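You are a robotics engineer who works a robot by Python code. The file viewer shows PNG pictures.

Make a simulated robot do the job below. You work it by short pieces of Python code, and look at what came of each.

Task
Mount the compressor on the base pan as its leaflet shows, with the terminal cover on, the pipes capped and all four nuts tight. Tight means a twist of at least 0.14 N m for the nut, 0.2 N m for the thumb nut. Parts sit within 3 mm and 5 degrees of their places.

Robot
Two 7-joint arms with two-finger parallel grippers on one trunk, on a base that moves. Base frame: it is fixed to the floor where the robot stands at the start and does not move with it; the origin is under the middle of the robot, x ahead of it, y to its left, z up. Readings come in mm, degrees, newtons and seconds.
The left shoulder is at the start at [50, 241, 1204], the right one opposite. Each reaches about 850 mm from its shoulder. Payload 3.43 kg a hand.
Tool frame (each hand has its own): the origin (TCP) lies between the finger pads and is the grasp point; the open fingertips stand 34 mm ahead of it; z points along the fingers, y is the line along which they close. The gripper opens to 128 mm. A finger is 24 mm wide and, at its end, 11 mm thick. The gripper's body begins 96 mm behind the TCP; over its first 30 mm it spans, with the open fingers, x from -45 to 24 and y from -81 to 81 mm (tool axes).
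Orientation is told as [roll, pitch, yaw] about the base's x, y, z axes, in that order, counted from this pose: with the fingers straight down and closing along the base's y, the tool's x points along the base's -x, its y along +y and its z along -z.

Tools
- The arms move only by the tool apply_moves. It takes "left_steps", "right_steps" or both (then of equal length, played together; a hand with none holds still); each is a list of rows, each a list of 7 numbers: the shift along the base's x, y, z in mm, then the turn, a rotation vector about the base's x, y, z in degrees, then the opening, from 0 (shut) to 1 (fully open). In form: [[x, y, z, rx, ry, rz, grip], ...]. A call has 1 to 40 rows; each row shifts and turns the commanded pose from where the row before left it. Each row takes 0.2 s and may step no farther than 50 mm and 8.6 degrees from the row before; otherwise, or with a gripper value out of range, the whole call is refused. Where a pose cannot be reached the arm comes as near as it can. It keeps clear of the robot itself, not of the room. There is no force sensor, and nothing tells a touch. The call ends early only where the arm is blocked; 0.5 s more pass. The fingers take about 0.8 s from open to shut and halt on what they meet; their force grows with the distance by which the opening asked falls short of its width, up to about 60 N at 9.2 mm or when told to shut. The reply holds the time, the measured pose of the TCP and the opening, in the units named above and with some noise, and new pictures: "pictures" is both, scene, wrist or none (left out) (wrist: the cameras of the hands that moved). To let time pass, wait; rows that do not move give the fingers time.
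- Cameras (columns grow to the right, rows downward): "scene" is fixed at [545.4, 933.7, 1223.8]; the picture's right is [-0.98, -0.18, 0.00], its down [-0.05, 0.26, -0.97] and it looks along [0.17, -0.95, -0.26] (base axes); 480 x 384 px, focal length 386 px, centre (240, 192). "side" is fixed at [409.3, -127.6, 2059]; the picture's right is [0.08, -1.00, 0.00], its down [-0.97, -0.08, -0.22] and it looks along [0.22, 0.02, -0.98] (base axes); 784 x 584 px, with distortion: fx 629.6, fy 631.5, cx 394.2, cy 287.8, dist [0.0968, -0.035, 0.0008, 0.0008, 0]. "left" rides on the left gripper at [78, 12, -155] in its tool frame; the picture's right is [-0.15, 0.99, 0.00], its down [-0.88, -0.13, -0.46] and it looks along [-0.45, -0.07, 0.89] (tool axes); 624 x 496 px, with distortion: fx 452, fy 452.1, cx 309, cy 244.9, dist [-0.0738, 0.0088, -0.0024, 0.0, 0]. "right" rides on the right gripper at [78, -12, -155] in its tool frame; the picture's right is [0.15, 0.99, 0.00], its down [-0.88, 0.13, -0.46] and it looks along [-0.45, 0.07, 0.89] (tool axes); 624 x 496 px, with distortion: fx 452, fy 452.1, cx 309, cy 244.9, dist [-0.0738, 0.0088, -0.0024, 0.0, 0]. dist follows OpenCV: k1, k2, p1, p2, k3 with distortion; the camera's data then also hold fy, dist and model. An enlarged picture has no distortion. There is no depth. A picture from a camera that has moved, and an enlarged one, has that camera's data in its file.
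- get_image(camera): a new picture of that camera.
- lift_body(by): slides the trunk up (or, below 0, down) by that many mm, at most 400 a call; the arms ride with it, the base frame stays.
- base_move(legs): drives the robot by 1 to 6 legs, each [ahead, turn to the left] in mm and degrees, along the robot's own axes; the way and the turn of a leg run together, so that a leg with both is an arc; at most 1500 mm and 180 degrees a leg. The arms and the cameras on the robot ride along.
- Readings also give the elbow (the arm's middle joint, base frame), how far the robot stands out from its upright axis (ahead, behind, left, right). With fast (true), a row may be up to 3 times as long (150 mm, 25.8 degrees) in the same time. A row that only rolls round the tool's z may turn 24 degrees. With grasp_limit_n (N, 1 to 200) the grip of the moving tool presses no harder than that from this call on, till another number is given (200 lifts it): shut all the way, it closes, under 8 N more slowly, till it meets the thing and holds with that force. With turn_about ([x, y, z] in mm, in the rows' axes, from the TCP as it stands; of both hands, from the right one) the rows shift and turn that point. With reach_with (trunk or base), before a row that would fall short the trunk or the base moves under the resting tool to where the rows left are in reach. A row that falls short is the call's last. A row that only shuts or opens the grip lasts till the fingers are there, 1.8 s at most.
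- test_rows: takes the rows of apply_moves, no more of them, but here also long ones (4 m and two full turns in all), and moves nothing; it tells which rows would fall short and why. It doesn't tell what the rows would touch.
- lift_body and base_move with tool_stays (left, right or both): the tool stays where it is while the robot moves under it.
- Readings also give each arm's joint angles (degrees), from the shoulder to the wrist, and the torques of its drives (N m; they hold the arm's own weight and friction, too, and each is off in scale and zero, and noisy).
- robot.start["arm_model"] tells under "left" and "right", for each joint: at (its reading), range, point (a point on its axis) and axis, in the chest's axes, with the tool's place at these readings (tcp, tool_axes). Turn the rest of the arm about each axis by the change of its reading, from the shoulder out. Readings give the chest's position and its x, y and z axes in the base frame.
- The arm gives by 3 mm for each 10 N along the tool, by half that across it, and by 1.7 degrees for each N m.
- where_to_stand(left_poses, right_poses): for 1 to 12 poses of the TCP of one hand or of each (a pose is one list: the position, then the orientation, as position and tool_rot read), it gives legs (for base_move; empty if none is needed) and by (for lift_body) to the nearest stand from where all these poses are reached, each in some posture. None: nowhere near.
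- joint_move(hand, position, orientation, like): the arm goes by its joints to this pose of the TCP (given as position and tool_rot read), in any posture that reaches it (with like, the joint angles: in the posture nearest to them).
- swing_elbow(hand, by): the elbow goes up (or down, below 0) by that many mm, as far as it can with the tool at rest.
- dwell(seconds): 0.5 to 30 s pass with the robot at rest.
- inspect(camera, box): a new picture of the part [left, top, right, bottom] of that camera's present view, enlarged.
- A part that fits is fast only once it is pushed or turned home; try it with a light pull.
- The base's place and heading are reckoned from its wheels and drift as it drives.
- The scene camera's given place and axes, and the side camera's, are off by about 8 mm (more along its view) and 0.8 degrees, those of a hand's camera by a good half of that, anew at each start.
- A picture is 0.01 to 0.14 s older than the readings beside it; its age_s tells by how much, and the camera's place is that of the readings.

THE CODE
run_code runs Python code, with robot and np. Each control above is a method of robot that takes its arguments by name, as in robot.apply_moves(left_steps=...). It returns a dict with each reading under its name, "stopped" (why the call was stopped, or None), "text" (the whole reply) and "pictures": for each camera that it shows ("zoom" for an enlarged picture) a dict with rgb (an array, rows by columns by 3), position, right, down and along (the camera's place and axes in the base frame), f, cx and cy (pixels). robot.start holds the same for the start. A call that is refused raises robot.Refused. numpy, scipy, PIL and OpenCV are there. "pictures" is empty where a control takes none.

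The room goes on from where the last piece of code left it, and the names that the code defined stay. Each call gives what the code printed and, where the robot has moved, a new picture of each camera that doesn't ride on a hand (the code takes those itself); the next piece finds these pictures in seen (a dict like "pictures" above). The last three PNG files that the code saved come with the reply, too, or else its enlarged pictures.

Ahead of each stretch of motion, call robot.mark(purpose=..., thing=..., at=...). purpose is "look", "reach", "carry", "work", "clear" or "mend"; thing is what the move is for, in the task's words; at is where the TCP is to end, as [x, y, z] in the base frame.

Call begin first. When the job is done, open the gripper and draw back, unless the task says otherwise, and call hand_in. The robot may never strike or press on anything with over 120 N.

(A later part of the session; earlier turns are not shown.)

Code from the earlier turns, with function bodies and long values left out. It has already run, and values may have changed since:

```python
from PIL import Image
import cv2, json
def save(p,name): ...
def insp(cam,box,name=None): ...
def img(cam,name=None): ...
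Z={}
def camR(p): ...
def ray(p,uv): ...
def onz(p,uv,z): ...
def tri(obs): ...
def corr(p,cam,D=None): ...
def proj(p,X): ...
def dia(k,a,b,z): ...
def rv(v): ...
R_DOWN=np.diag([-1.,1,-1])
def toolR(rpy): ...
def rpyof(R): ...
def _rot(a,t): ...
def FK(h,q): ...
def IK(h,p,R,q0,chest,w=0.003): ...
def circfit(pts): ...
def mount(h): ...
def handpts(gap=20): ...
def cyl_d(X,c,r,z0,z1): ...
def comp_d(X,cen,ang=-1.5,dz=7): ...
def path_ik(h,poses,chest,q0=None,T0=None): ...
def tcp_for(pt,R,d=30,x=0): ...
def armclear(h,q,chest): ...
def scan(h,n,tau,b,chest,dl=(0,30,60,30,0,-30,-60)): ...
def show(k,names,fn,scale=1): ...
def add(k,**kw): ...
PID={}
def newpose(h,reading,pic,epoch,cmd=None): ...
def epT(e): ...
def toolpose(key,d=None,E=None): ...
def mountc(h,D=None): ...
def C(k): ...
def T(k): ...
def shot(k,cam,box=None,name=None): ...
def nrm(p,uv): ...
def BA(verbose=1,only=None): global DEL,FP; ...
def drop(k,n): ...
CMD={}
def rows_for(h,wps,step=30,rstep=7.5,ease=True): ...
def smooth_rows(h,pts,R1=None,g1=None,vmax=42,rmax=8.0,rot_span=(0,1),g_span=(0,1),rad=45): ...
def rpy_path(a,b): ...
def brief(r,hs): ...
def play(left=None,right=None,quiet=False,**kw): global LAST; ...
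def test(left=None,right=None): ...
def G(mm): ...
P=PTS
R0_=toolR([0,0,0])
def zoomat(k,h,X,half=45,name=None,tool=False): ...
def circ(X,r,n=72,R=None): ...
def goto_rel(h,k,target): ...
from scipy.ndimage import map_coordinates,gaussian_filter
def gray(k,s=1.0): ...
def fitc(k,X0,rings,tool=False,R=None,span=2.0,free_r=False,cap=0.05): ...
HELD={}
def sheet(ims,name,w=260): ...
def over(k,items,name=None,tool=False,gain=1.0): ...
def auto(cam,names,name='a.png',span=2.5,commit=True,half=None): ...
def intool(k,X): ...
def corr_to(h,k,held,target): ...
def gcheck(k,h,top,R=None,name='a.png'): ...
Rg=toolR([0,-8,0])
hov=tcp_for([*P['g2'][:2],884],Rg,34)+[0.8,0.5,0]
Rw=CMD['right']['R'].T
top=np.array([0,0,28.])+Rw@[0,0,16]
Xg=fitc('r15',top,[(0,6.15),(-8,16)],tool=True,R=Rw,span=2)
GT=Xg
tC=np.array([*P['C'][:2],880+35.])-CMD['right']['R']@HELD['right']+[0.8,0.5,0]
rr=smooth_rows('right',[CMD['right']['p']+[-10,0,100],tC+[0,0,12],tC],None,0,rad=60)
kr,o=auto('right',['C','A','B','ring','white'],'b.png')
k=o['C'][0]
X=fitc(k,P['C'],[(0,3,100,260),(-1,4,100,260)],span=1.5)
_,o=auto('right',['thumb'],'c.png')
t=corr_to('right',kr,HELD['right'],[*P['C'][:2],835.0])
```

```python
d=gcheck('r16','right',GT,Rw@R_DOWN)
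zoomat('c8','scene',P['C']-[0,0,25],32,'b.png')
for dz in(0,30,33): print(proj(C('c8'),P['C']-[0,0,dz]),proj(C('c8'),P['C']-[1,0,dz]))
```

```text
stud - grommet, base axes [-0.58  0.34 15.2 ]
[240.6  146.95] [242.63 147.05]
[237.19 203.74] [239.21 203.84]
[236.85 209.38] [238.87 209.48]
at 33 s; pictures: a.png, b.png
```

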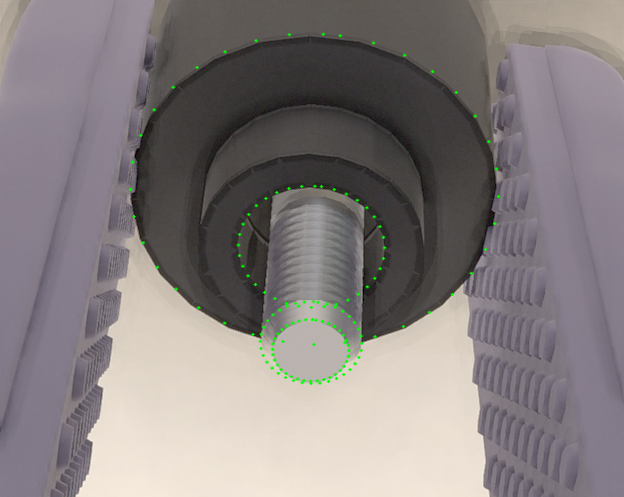

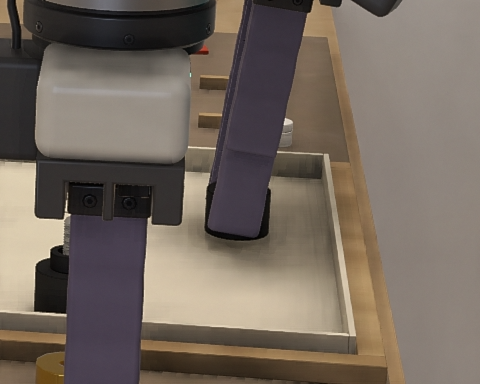

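```python
robot.mark(purpose='clear',thing='rubber grommet on the near stud',at=[505,-290,975])
r=play(None,[[-0.1,0.3,-0.9,0,0,0,0],[0,0,0,0,0,0,G(46)]],quiet=True)
rr=smooth_rows('right',[CMD['right']['p']+[0,0,75],[505,-290,975]],R0_,G(30),rot_span=(0.3,1),g_span=(0.5,1),rad=35,vmax=30)
tA=np.array([*P['A'][:2],880.3+22])-CMD['left']['R']@HELD['left']+[1.1,-0.7,0]
rl=smooth_rows('left',[CMD['left']['p']+[0,0,80],tA+[0,0,10],tA],None,0,rad=45,vmax=38)
test(rl,rr);print(len(rl),len(rr))
robot.mark(purpose='carry',thing='steel sleeve onto the left stud',at=[*P['A'][:2],901])
r=play(rl,rr)
kl,o=auto('left',['A','B','C','thumb','covH'],'a.png')
zoomat('l14','left',[0,0,55],42,'b.png',tool=True)
zoomat('c9','scene',P['A']+[0,0,10],32,'c.png')
```

```text
left_steps every row is in reach
right_steps every row is in reach
10 6
left t 36.5 pos [565.9, -87.9, 955.9] cmd [568.2 -88.1 957.3] rot [0.1, -0.1, -0.2] gap 9.9 
   q [102.3, -4.6, -106.4, 79.7, 105.7, -75.6, 80.4] tq [13.74, 2.07, 6.42, -0.88, 0.04, 0.08, -0.02] elb [497.0, 194.8, 1259.4] chest z 1203.2
right t 36.5 pos [504.8, -292.0, 973.8] cmd [ 505. -290.  975.] rot [0.0, 0.0, 0.1] gap 30.6 
   q [83.8, 70.4, -81.2, 126.3, -89.9, 93.6, -124.4] tq [8.57, 0.0, 5.77, -0.13, -0.02, -0.02, -0.02] elb [321.4, -528.6, 1189.8] chest z 1203.2
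A [-0.31 -0.66]; B [-0.27 -0.49]; C [-0.25 -0.68]; thumb [-0.27 -0.49]; covH [-0.31 -0.41];
at 36 s; pictures: scene, side, a.png, b.png, c.png
```

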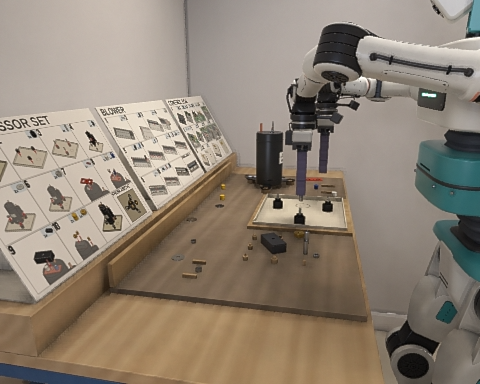

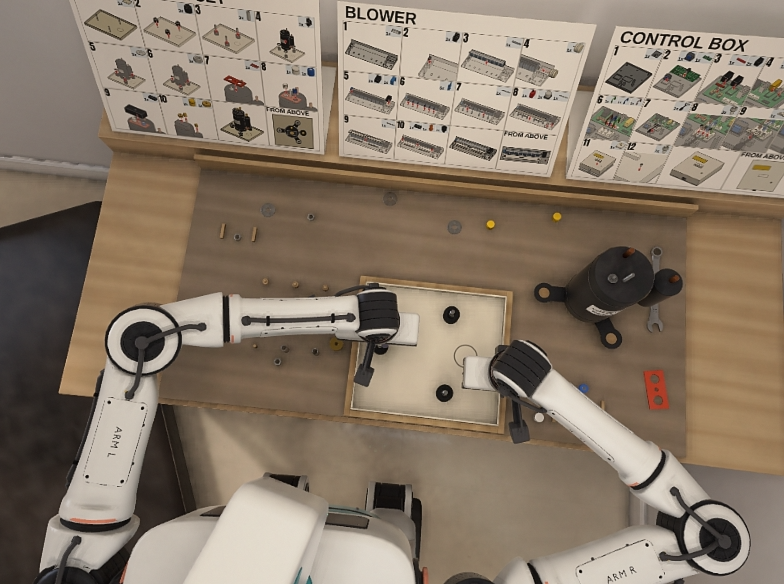

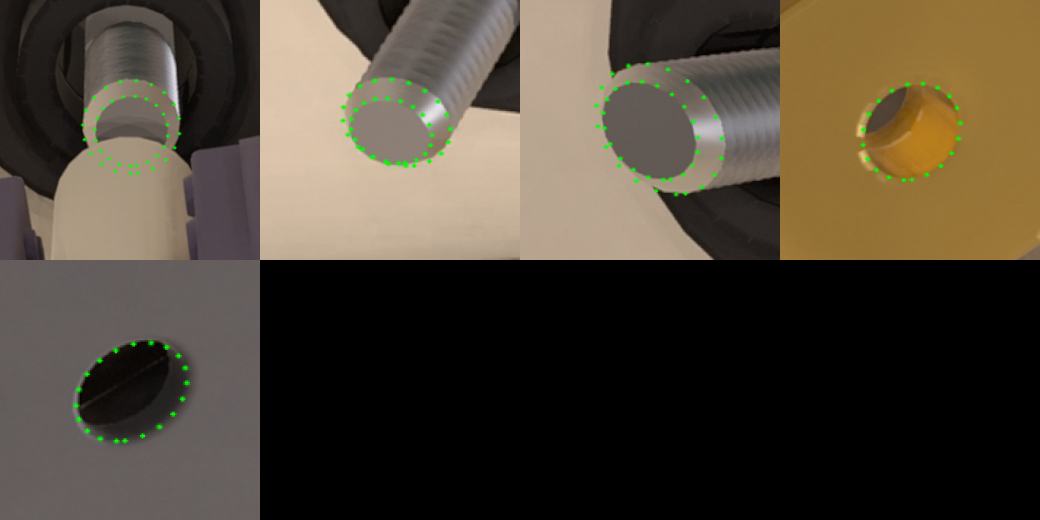

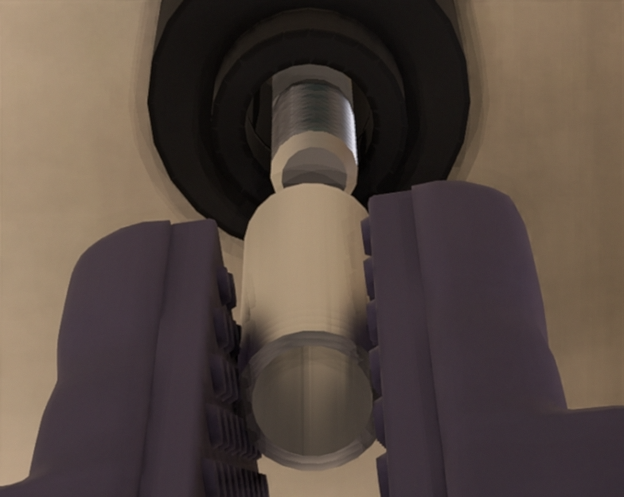

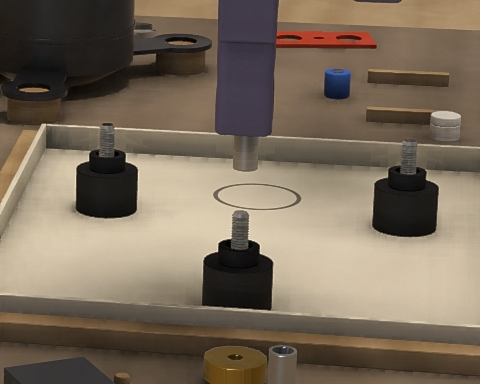

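```python
BA(0)
Xb=fitc('l14',HELD['left'],[(0,5.55,-60,60)],tool=True,span=1);Xt=fitc('l14',HELD['left']-[0,0,32],[(0,4.35),(0,5.55)],tool=True,span=1);print(Xb,Xt)
p,R=toolpose(PID[kl]);print(p,rpyof(R),'sleeve bottom',p+R@Xb,'stud',P['A'])
def scene_x(k,uv,y):
    o,d=ray(C(k),uv);return o+d*(y-o[1])/d[1]
print(scene_x('c9',(245.5,168),P['A'][1]),scene_x('c9',(240.5,213),P['A'][1]))
```

```text
[ 0.44  0.03 55.  ] [ 0.33 -0.1  23.  ]
[566.16 -88.09 955.87] [ 0.13 -0.02 -0.12] sleeve bottom [565.74 -87.95 900.87] stud [566.77 -87.62 880.44]
[565.16 -87.62 901.63] [566.6  -87.62 880.08]
at 36 s; pictures: none, as the robot has not moved
```

```python
HELD['left']=Xb
t=CMD['left']['p']+[1.2,0.3,-18]
r=play(rows_for('left',[(t,None,0,9)]))
zoomat('l15','left',[0,0,55],42,'b.png',tool=True)
zoomat('c10','scene',P['A']+[0,0,0],32,'c.png')
kl,o=auto('left',['B','C','thumb','covH'],'a.png')
BA(0);p,R=toolpose(PID[kl]);print(p,rpyof(R),'sleeve bottom',p+R@Xb,'stud',P['A'])
```

```text
left t 37.7 pos [568.1, -88.1, 938.1] cmd [569.4 -87.8 939.3] rot [-0.1, 0.0, -0.1] gap 9.9 
   q [100.5, -4.8, -107.6, 79.4, 104.0, -74.1, 80.5] tq [13.6, 1.78, 6.3, -0.67, 0.12, 0.01, -0.07] elb [498.2, 194.2, 1252.3] chest z 1203.2
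B [ 0.74 -0.31]; C [ 0.41 -0.43]; thumb [0.47 0.16]; covH [0.45 0.33]; 
[568.06 -87.78 938.71] [-0.08 -0.13 -0.13] sleeve bottom [567.75 -87.83 883.71] stud [566.82 -87.62 880.45]
at 38 s; pictures: scene, side, b.png, c.png, a.png
```

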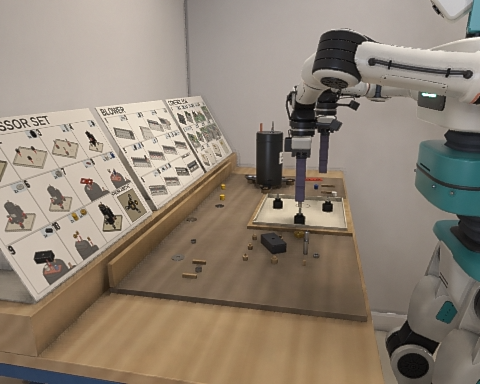

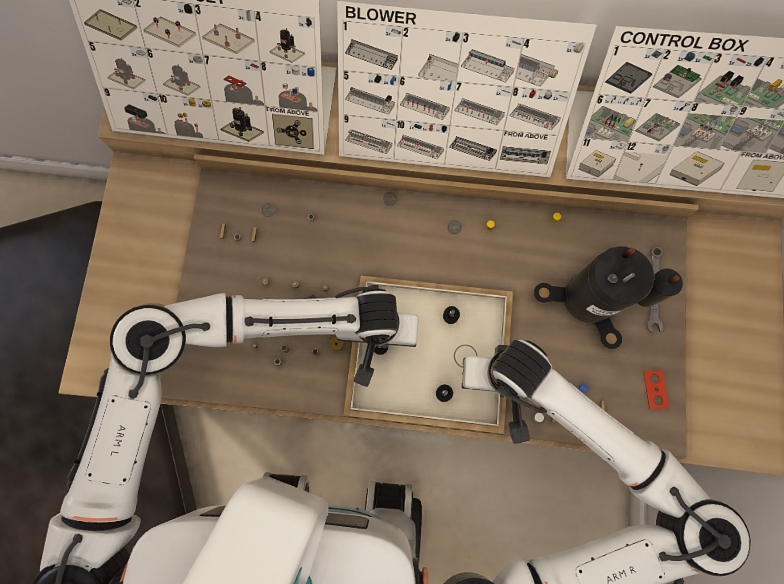

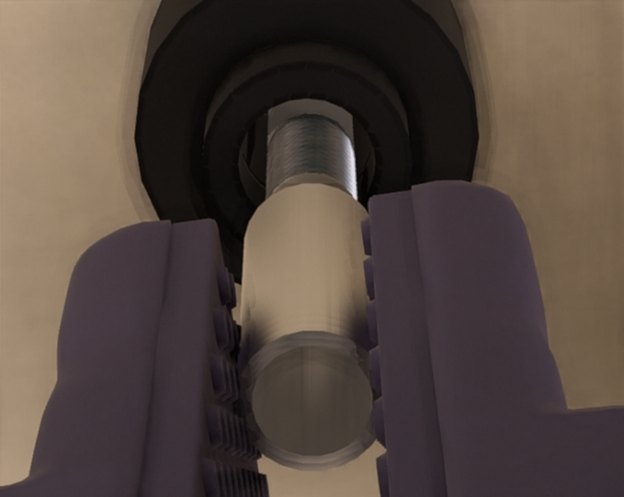

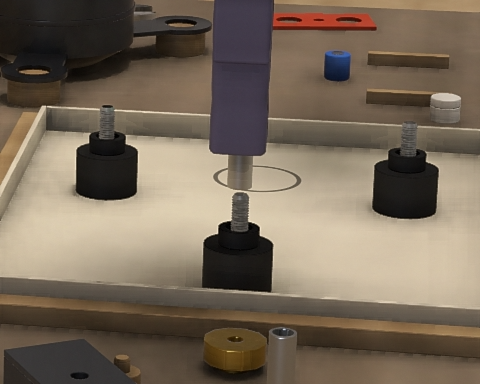

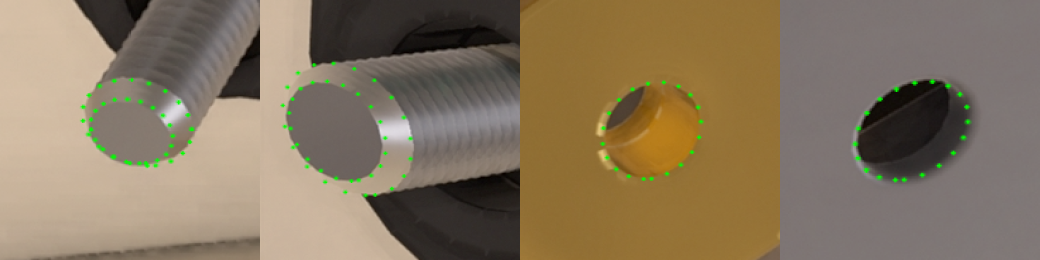

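```python
r=play([[-0.65,0.2,-1.5,0,0,0,0]]+[[0,0,-2.5,0,0,0,0]]*3+[[0,0,-4,0,0,0,0]]*2+[[0,0,-2.5,0,0,0,0]]*3)
zoomat('l16','left',[0,0,45],42,'b.png',tool=True)
zoomat('c11','scene',P['A']+[0,0,0],32,'c.png')
print(fitc('l16',Xt,[(0,4.35),(0,5.55)],tool=True,span=2))
```

```text
left t 40.2 pos [568.2, -86.8, 914.0] cmd [568.8 -87.6 914.8] rot [-0.1, 0.0, -0.1] gap 9.9 
   q [97.9, -5.2, -109.1, 79.0, 101.9, -72.2, 80.8] tq [13.28, 1.12, 5.98, -0.85, 0.1, -0.02, -0.05] elb [503.3, 193.9, 1237.4] chest z 1203.2
[ 0.33 -0.07 23.  ]
at 40 s; pictures: scene, side, b.png, c.png
```

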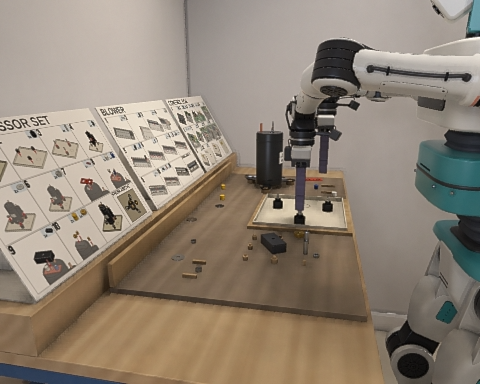

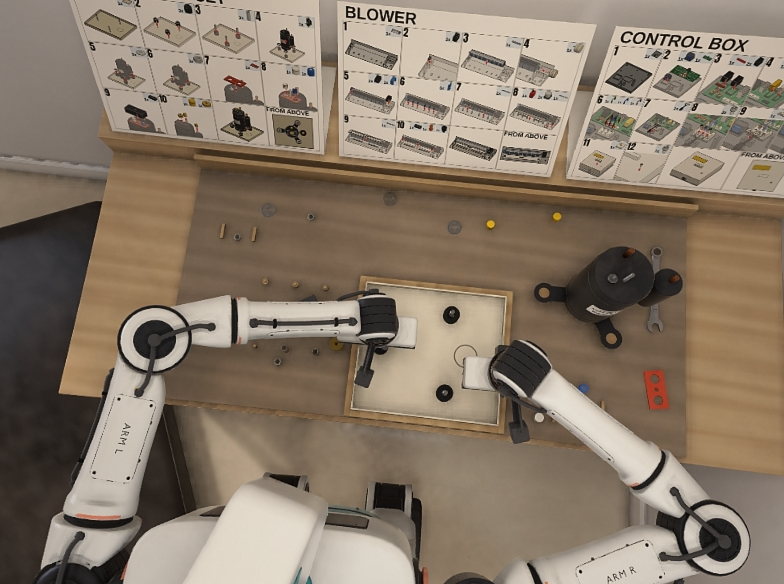

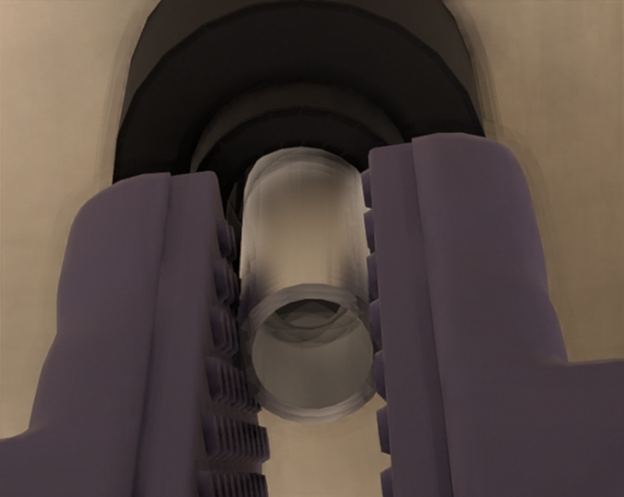

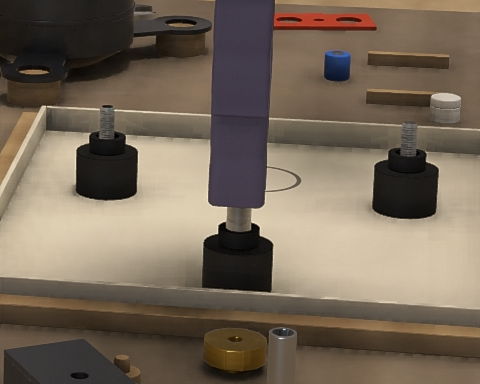

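```python
r=play([[0,0,-4.5,0,0,0,0]]*3+[[0,0,0,0,0,0,G(24)]])
zoomat('l17','left',[0,0,35],42,'b.png',tool=True)
zoomat('c12','scene',P['A']+[0,0,0],32,'c.png')
```

```text
left t 41.8 pos [566.8, -88.1, 901.0] cmd [568.8 -87.6 901.3] rot [-0.1, -0.3, -0.1] gap 24.2 
   q [96.5, -5.4, -110.0, 78.6, 100.7, -71.1, 81.1] tq [13.78, 1.34, 6.05, -0.58, 0.14, -0.04, -0.09] elb [500.8, 193.6, 1227.4] chest z 1203.2
at 42 s; pictures: scene, side, b.png, c.png
```

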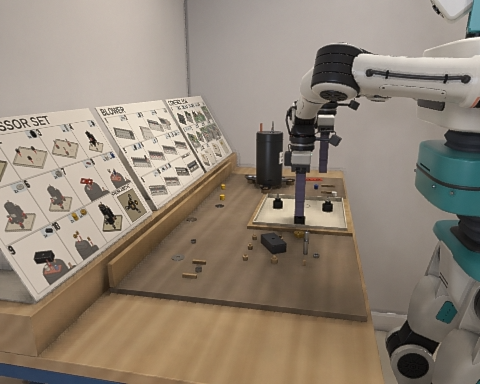

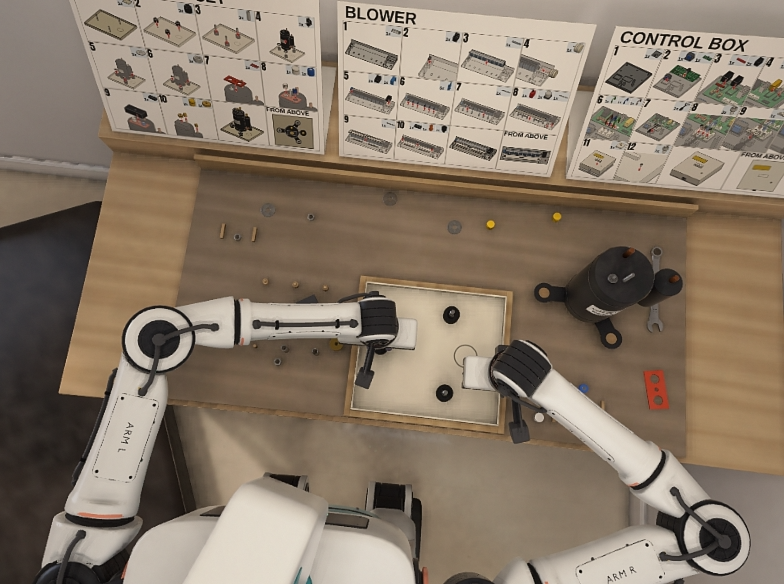

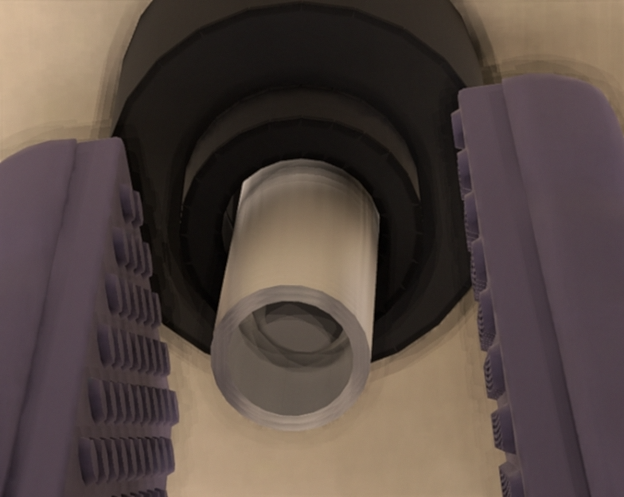

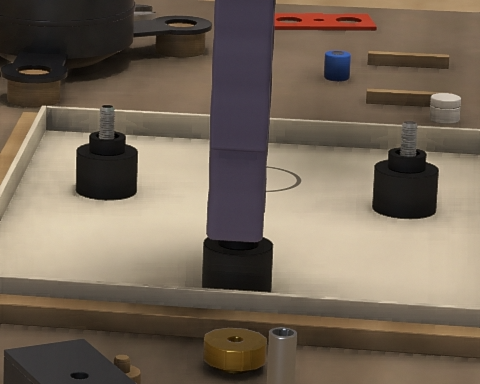

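```python
for z in(2,5,8,11,14):
    X0=onz(T('l17'),(291,357),z);print(z,fitc('l17',X0,[(0,4.35),(0,5.55)],tool=True,span=.4,free_r=True))
for z in(20,23,26):
    X0=onz(T('l16'),proj(T('l16'),Xt),z);print(z,fitc('l16',X0,[(0,4.35),(0,5.55)],tool=True,span=.4,free_r=True))
kl,o=auto('left',['thumb'],'c.png',commit=False);p,R=toolpose(PID[kl])
over('l17',[circ(intool(kl,P['A']-[0,0,15.3]),6.15),circ(intool(kl,P['A']),3)],'a.png',tool=True,gain=2.2)
over('l10',[],'b.png',gain=3)
zoomat('s20','side',P['B']-[0,0,10],49);over('s20',[],'c.png',gain=2)
```

```text
2 (array([ 5.93, -0.68,  2.  ]), np.float64(-0.2958333333333334), np.float64(0.8475997135120001))
5 (array([ 4.57, -0.89,  5.  ]), np.float64(-0.2083333333333334), np.float64(0.8506983579628615))
8 (array([ 3.21, -1.09,  8.  ]), np.float64(-0.11250000000000003), np.float64(0.8533782091499575))
11 (array([ 1.84, -1.3 , 11.  ]), np.float64(-0.012500000000000004), np.float64(0.8541479746451782))
14 (array([ 0.47, -1.49, 14.  ]), np.float64(0.07916666666666664), np.float64(0.8534684522090659))
20 (array([ 1.64,  0.1 , 20.  ]), np.float64(-0.0625), np.float64(0.8426741532504438))
23 (array([ 0.33, -0.06, 23.  ]), np.float64(0.008333333333333328), np.float64(0.8462303454616411))
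26 (array([-0.96, -0.24, 26.  ]), np.float64(0.0958333333333333), np.float64(0.8469889101546675))
thumb [-0.45  0.23];
at 42 s; pictures: a.png, b.png, c.png
```

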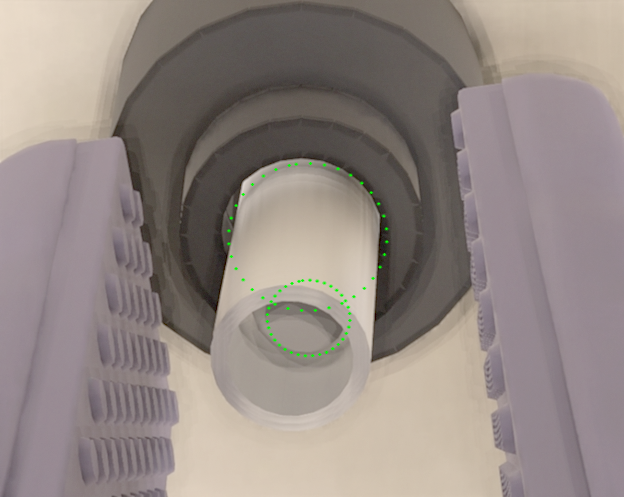

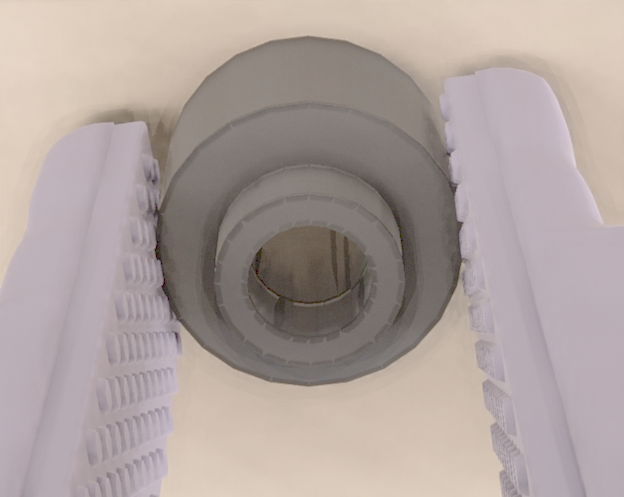

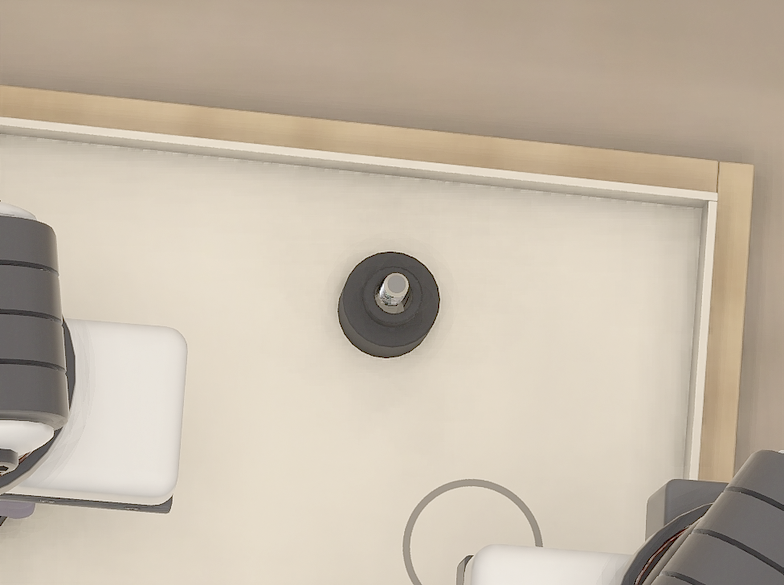

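```python
def gaxis(k,z,guess=(0,0),name=None,span=2):
    """grommet top centre in the tool frame (vertical tool), from neck and body outlines"""
    rings=[(0.4,9.3,-75,75),(8,9.3,-60,60),(8,16,-60,60)]
    X=fitc(k,[guess[0],guess[1],z],rings,tool=True,span=span)
    if name: over(k,[circ(X+[0,0,.4],9.3),circ(X+[0,0,8],9.3),circ(X+[0,0,8],16),circ(X,6.15)],name,tool=True,gain=2.2)
    return X
# neck radius from the earlier in-hand picture
print(fitc('l10',[0.05,-.12,12.4],[(0,9.3)],tool=True,span=.3,free_r=True),fitc('l10',[0.05,-.12,20],[(0,9.3,-70,70)],tool=True,span=.05,free_r=True),fitc('l10',[0.05,-.12,20],[(0,16)],tool=True,span=.3,free_r=True))
print(gaxis('l17',35.5,(0.5,-.6),'a.png'),gaxis('l16',49,(0.5,-.6),'b.png'),gaxis('l15',73.4,(0.5,0)))
```

```text
(array([-0.12, -0.12, 12.4 ]), np.float64(-0.346875), np.float64(0.9363568522317064)) (array([ 0.11, -0.06, 20.  ]), np.float64(0.0578125), np.float64(0.9822142690234084)) (array([ 0.23, -0.14, 20.  ]), np.float64(-0.10625000000000001), np.float64(0.978407239683876))
[ 1.14 -0.52 35.5 ] [ 1.12 -0.79 49.  ] [ 1.48 -0.11 73.4 ]
at 42 s; pictures: a.png, b.png
```

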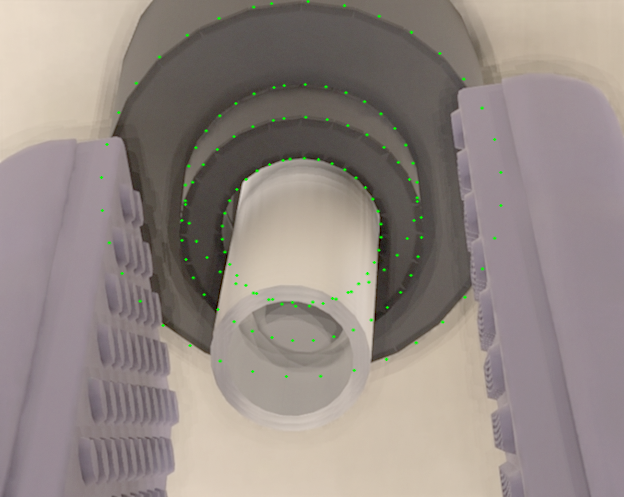

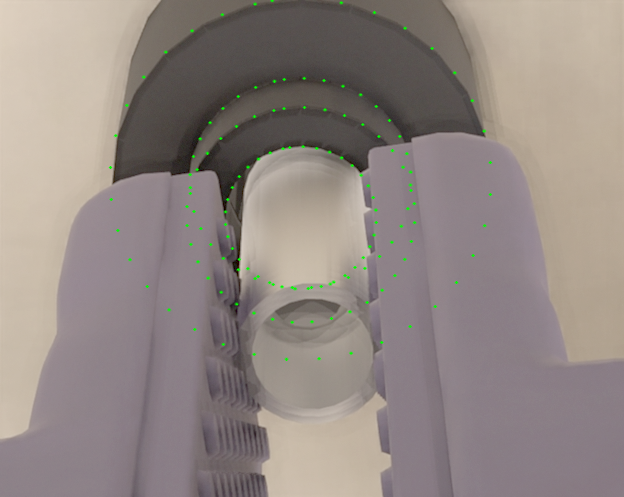

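```python
robot.mark(purpose='mend',thing='steel sleeve caught in the left grommet: centre it and slide it home',at=[*P['A'][:2],901])
r=play([[0,-0.45,11,0,0,0,G(22)],[0,0,0,0,0,0,0],[0,0,1.5,0,0,0,0]],grasp_limit_n=10)
zoomat('l18','left',[0,0,42],42,tool=True)
Xg=gaxis('l18',48,(1,0));Xt=fitc('l18',[1.5,0,22.4],[(0,4.35),(0,5.55)],tool=True,span=2,free_r=True);print(Xg,Xt)
over('l18',[circ(Xg,6.15),circ(Xg+[0,0,.4],9.1),circ(Xt[0],5.55),circ(Xt[0]+[0,0,25.6],5.55)],'a.png',tool=True,gain=1.8)
zoomat('c13','scene',P['A']+[0,0,0],32,'c.png')
```

```text
left t 45.1 pos [568.0, -87.4, 912.2] cmd [568.8 -88.1 913.8] rot [-0.2, 0.1, -0.1] gap 10.1 
   q [97.8, -5.3, -110.0, 78.7, 102.5, -71.3, 80.6] tq [13.08, 1.39, 6.1, -0.8, 0.12, 0.0, -0.07] elb [504.7, 194.6, 1235.9] chest z 1204.4
[ 0.3  -0.55 48.  ] (array([ 1.11, -0.02, 22.4 ]), np.float64(0.02083333333333333), np.float64(0.8714559267804364))
at 45 s; pictures: scene, side, a.png, c.png
```

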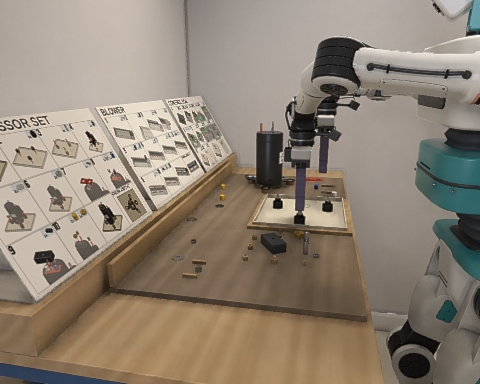

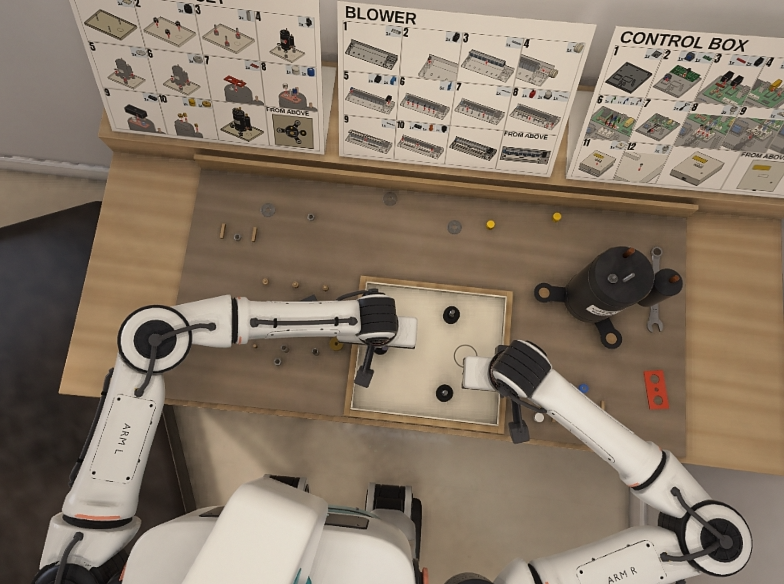

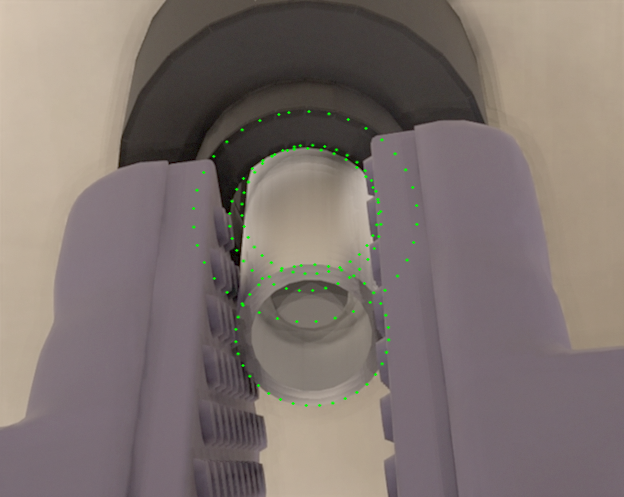

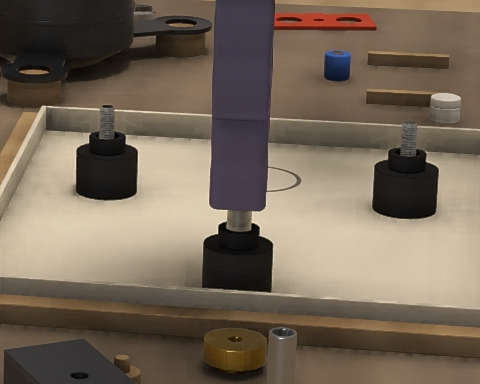

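```python
def cylx(k,X0,r,z0,z1,span=2.0):
    """centre offset of a vertical cylinder across the line of sight, from its two silhouette edges"""
    c=C(k);v=np.array(X0[:2])-c['position'][:2];v/=np.linalg.norm(v);n=np.array([-v[1],v[0],0.])
    g=np.asarray(Z[k]['rgb']).astype(float);g=np.stack([gaussian_filter(g[...,i],0.7) for i in range(3)],-1)
    out=[]
    for s in(-1,1):
        ts=s*r+np.arange(-span,span+.01,0.05);prof=[]
        for t in ts:
            u=proj(c,np.array([[X0[0],X0[1],z] for z in np.linspace(z0,z1,12)])+n*t)
            prof.append([map_coordinates(g[...,i],u.T[::-1],order=3,prefilter=True).mean() for i in range(1,2)])
        d=np.abs(np.gradient(np.array(prof)[:,0]));d=np.clip(d-0.5*d.max(),0,None);i=d.argmax();w=(abs(ts-ts[i])<0.7)*d
        out.append((w*ts).sum()/w.sum())
    return n*np.mean(out),(out[1]-out[0])/2
for nm,rr_,z0,z1 in[('sleeve',5.55,871,875),('neck',9.2,862,865),('body',16,845,855)]: print(nm,cylx('c13',P['A'],rr_,z0,z1))
print('stud',cylx('c10',P['A'],4,870,878),'sleeve then',cylx('c10',P['A'],5.55,885,897))
im=over('c13',[],gain=1.5)[170:290,170:310];Image.fromarray(cv2.resize(im,None,fx=5,fy=5,interpolation=cv2.INTER_CUBIC)).save('a.png')
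```

```text
sleeve (array([0.12, 0.  , 0.  ]), np.float64(5.5118303268629365))
neck (array([0.16, 0.  , 0.  ]), np.float64(9.331000840175697))
body (array([0.19, 0.  , 0.  ]), np.float64(15.804721990514729))
stud (array([-0.11, -0.  , -0.  ]), np.float64(3.7127176359759515)) sleeve then (array([0.66, 0.01, 0.  ]), np.float64(5.52484239286353))
at 45 s; pictures: a.png
```

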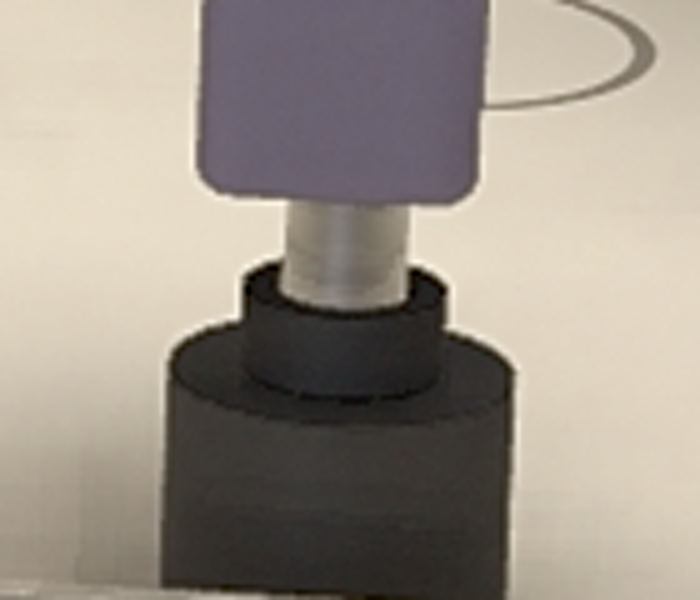

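```python
r=play([[-0.1,-0.7,0,0,0,0,0],[0,0,-1.5,0,0,0,0],[0,0,-2,0,0,0,0],[0,0,-2,0,0,0,0]])
zoomat('l19','left',[0,0,42],42,tool=True)
Xg=gaxis('l19',42.5,(.3,0));Xt=fitc('l19',[1.1,0,22.4],[(0,4.35),(0,5.55)],tool=True,span=2,free_r=True);print(Xg,Xt)
over('l19',[circ(Xg,6.15),circ(Xg+[0,0,.4],9.1),circ(Xt[0],5.55)],'a.png',tool=True,gain=1.8)
zoomat('c14','scene',P['A']+[0,0,0],32,'c.png')
```

```text
left t 46.5 pos [567.4, -87.3, 907.5] cmd [568.7 -88.8 908.3] rot [-0.1, 0.2, -0.1] gap 10.1 
   q [97.1, -5.8, -110.3, 78.0, 102.2, -71.2, 80.4] tq [13.77, 0.68, 6.31, -1.42, -0.13, 0.34, -0.02] elb [501.0, 190.1, 1234.9] chest z 1204.4
[ 0.55  0.3  42.5 ] (array([ 1.08, -0.03, 22.4 ]), np.float64(0.0), np.float64(0.8724225246461815))
at 47 s; pictures: scene, side, a.png, c.png
```

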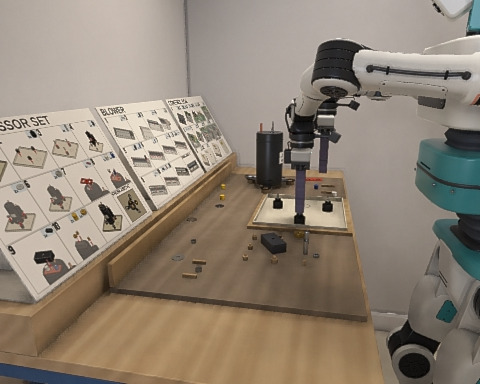

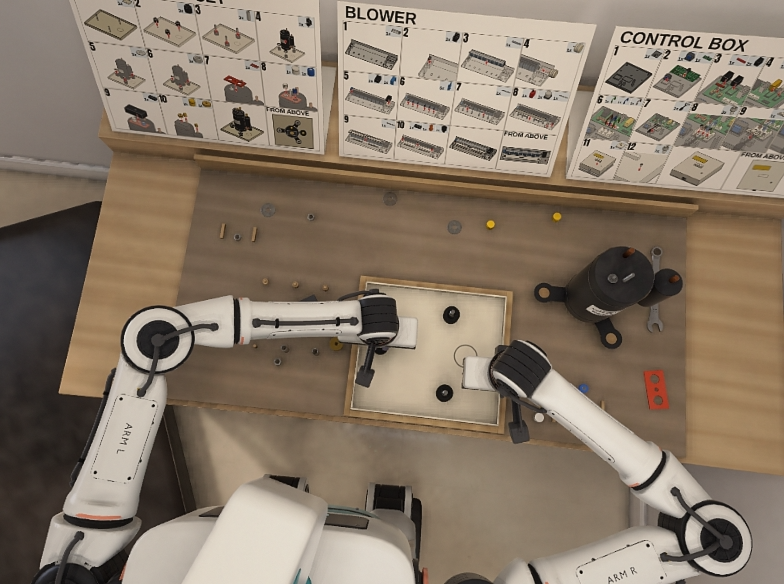

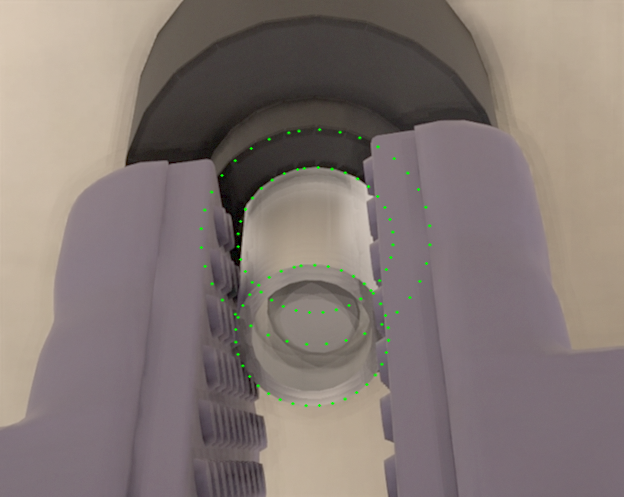

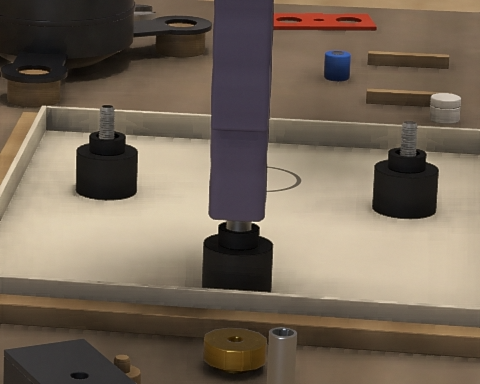

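```python
r=play([[0.1,0.2,-2,0,0,0,0],[0,0,-2.5,0,0,0,0],[0,0,-2,0,0,0,0],[0,0,0,0,0,0,G(22)]])
zoomat('l20','left',[0,0,35],42,'b.png',tool=True)
Xg=gaxis('l20',36,(.3,0));print(Xg)
for z in (31,34,37): print(fitc('l20',Xg+[0,0,z-36],[(0,5.55,-110,110)],tool=True,span=1.5,free_r=True))
```

```text
left t 47.8 pos [568.3, -87.6, 901.0] cmd [568.8 -88.6 901.8] rot [-0.2, 0.1, -0.1] gap 22.7 
   q [96.4, -5.7, -110.7, 77.9, 101.5, -70.6, 80.5] tq [13.2, 1.26, 5.97, -0.37, 0.1, 0.02, -0.01] elb [500.4, 191.9, 1232.0] chest z 1204.4
[ 1.28 -0.06 36.  ]
(array([ 1.89,  0.43, 31.  ]), np.float64(0.0), np.float64(0.9751376948500259))
(array([ 0.68,  0.28, 34.  ]), np.float64(0.09374999999999997), np.float64(0.9749539067853419))
(array([ 1.2 , -0.16, 37.  ]), np.float64(0.5093749999999999), np.float64(0.9808204519036053))
at 48 s; pictures: scene, side, b.png
```

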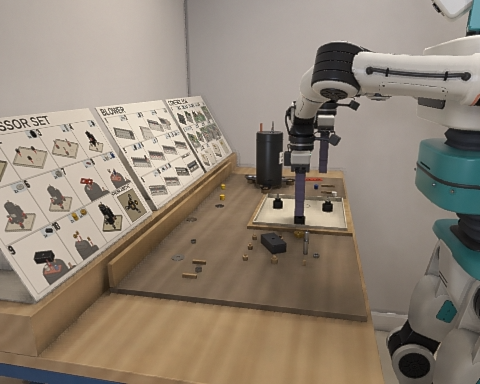

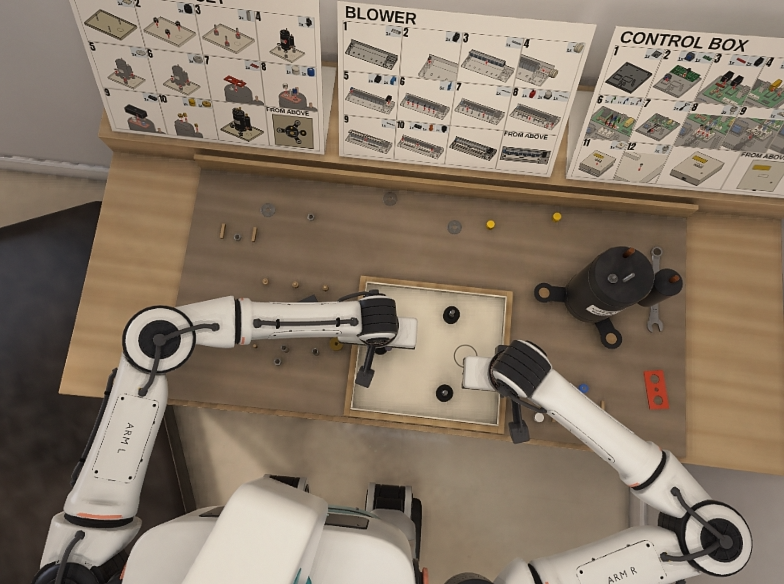

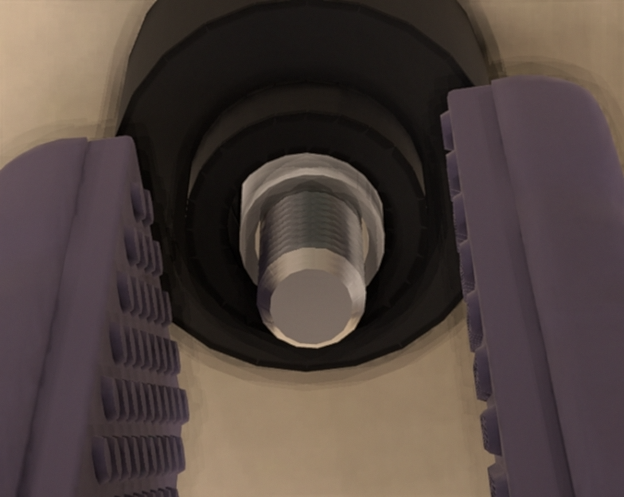

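```python
CORN=np.array([10.7,0,33.4])   # lowest fingertip corner for a hand leaning with the camera outside
Rw1=toolR([0,-16,-7])
hw=np.array([*P['w1'][:2],830+22.])-Rw1@(CORN-[2,0,0])+[1.5,-0.5,0]
rl=smooth_rows('left',[CMD['left']['p']+[0,0,60],hw+[-20,0,50],hw],Rw1,G(46),rot_span=(0.25,0.9),g_span=(0.4,0.9),rad=40)
ts=np.array([*P['slR'][:2],916.])+[1,0,0]
rr=[[0,0,0,0,0,0,CMD['right']['g']]]*4+smooth_rows('right',[ts+[0,0,45],ts],R0_,G(28),rad=40,vmax=40)
print(len(rl),len(rr));test(rl,rr)
robot.mark(purpose='reach',thing='second steel sleeve; left hand to a washer',at=list(ts))
r=play(rl,rr)
kr,o=auto('right',['slR','slM','nut1','thumb','A'],'a.png');save(Z[kr],'b.png')
kl,o2=auto('left',['w1','nut2','nut3'],'c.png')
```

```text
13 16
left_steps every row is in reach
right_steps right hand would fall short: row 9, 10, 11, 12, 13, 14, 15 (row 9: the arm would meet the other arm; short by 34.0 mm and 0.0 degrees; the last pose is in reach with the trunk moved by -350.0 mm; with reach_with the robot looks for a place from which the rows are in reach)
left t 51.7 pos [830.6, 166.5, 886.3] cmd [830.8 165.9 886.5] rot [0.1, -15.8, -7.0] gap 44.6 
   q [89.3, 14.3, -111.1, 45.5, 97.8, -60.0, 25.1] tq [17.28, 0.2, 4.38, -1.1, 0.02, 0.26, -0.1] elb [503.3, 297.3, 1188.2] chest z 1199.5
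right t 51.7 pos [546.3, 33.6, 915.1] cmd [546.3  35.2 916. ] rot [-0.1, 0.1, 0.0] gap 28.3 
   q [82.2, 7.5, -90.0, 93.5, -97.9, 89.6, -94.0] tq [14.28, -0.48, 6.66, 0.76, 0.02, 0.02, 0.0] elb [507.4, -263.2, 1159.1] chest z 1199.5
slR [ 1.23 -0.23]; slM [ 1.13 -0.16]; nut1 [ 1.13 -0.18]; thumb [1.29 0.08]; A [1.21 0.18]; 
w1 [ 1.   -0.04]; nut2 out of view
nut3 [ 1.33 -0.39];
at 52 s; pictures: scene, side, a.png, b.png, c.png
```

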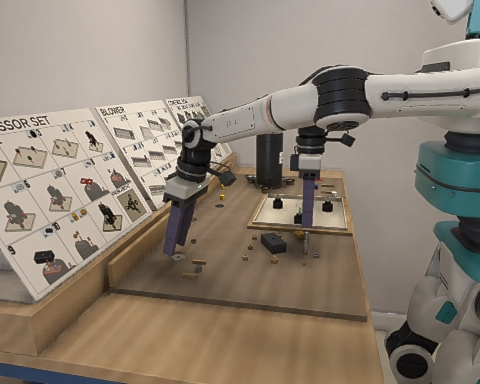

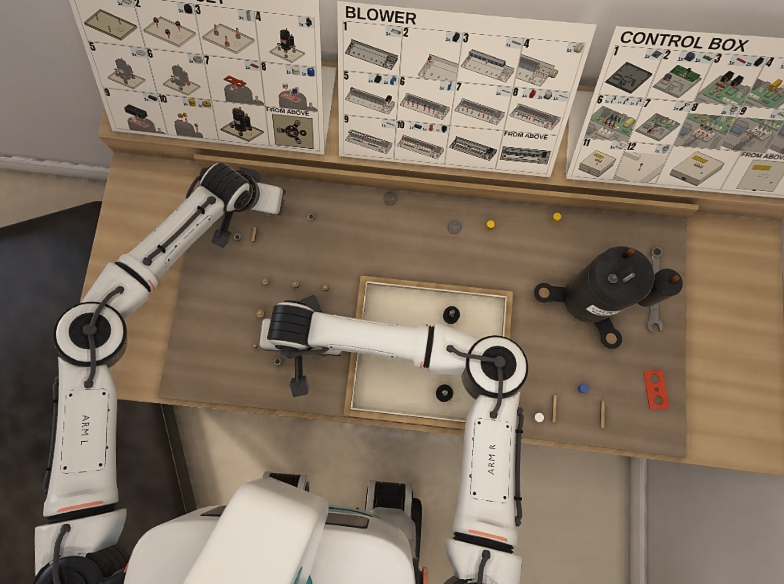

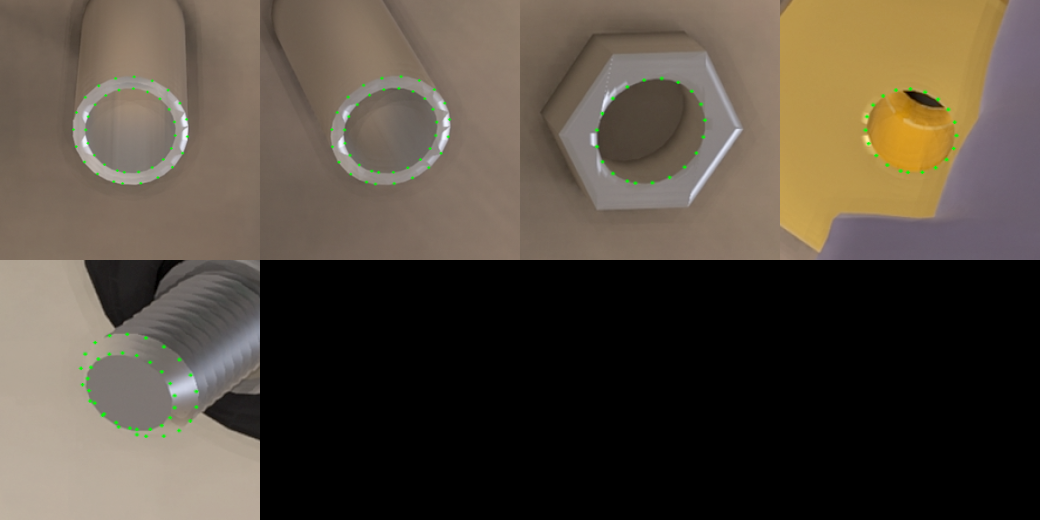

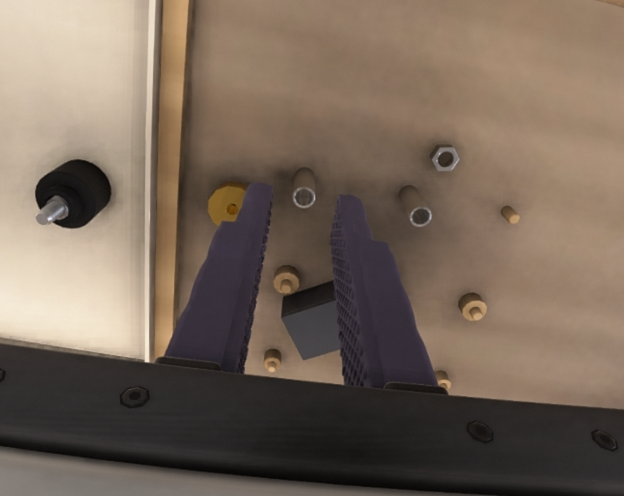

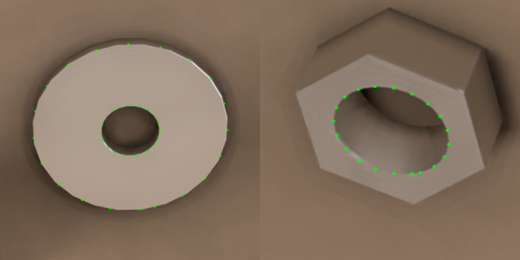

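```python
BA(0)
def grab_sleeve(kr,n,tag):
    t=corr_to('right',kr,[0,0,23],P[n])
    robot.mark(purpose='reach',thing='steel sleeve',at=list(t))
    r=play(None,rows_for('right',[(t+[0,0,12],None,G(25),10),(t,None,G(23),6)])+[[0]*7],grasp_limit_n=15)
    zoomat(tag,'right',[0,0,34],42,tool=True)
    Xt=fitc(tag,[0,0,23],[(0,4.35),(0,5.55)],tool=True);Xb=fitc(tag,Xt+[0,0,32],[(0,5.55,-70,70)],tool=True,span=1);print(Xt,Xb)
    return Xt,Xb
Xt,Xb=grab_sleeve(kr,'slR','r20');HELD['right']=Xb
tB=np.array([*P['B'][:2],880.4+16])-CMD['right']['R']@Xb+[0.6,0,0]
robot.mark(purpose='carry',thing='steel sleeve onto the far stud',at=[*P['B'][:2],901])
p0=CMD['right']['p']
rr=smooth_rows('right',[p0+[0,0,85],tB+[0,0,20],tB],None,0,rad=45,vmax=38);test(None,rr)
r=play(None,rr)
def sleeve_check(tag,n,zb):
    """zb: expected height of the sleeve's foot"""
    zoomat(tag,'right',[0,0,55],42,tool=True)
    zg=55+zb-865.3
    Xg=gaxis(tag,zg,(0,0),span=2.5);Xb=fitc(tag,HELD['right'],[(0,5.55,-60,60)],tool=True,span=.5)
    over(tag,[circ(Xg,6.15),circ(Xg+[0,0,.4],9.1),circ(Xg+[0,0,8],16),circ(Xb,5.55),circ(Xg-[0,0,15.1],3)],'a.png',tool=True,gain=1.8)
    zoomat(tag+'c','scene',P[n],32,'b.png');k=tag+'c'
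    g=cylx(k,P[n],16,845,853);s=cylx(k,P[n],5.55,max(zb+2,867),max(zb+2,867)+8,span=2.5)
    print('hand: grommet - sleeve (base axes)',(CMD['right']['R']@(Xg-Xb))[:2],' scene: grommet',g,'sleeve',s,'diff',(g[0]-s[0])[:2])
sleeve_check('r21','B',896.4)
```

```text
right t 55.9 pos [545.4, 33.5, 885.6] cmd [545.9  35.6 886.1] rot [-0.2, 0.0, 0.0] gap 9.8 
   q [79.6, 7.2, -92.4, 92.3, -100.6, 86.9, -94.5] tq [13.59, -1.18, 6.37, 0.87, 0.05, 0.03, -0.02] elb [501.9, -262.9, 1140.0] chest z 1199.5
[ 0.45  0.05 23.  ] [ 0.27  0.09 55.  ]
right_steps every row is in reach
right t 58.7 pos [640.0, -222.0, 948.8] cmd [ 640.1 -221.6  951.4] rot [0.1, 0.0, 0.1] gap 10.6 
   q [84.3, 43.6, -84.5, 94.5, -93.9, 91.8, -129.5] tq [14.03, 0.4, 6.55, 0.39, -0.08, -0.06, 0.03] elb [436.9, -440.4, 1180.0] chest z 1199.5
hand: grommet - sleeve (base axes) [-1.   -0.38]  scene: grommet (array([-0.47, -0.04, -0.  ]), np.float64(15.904885095406692)) sleeve (array([0.63, 0.05, 0.  ]), np.float64(5.674040423146909)) diff [-1.1  -0.09]
at 59 s; pictures: scene, side, a.png, b.png
```

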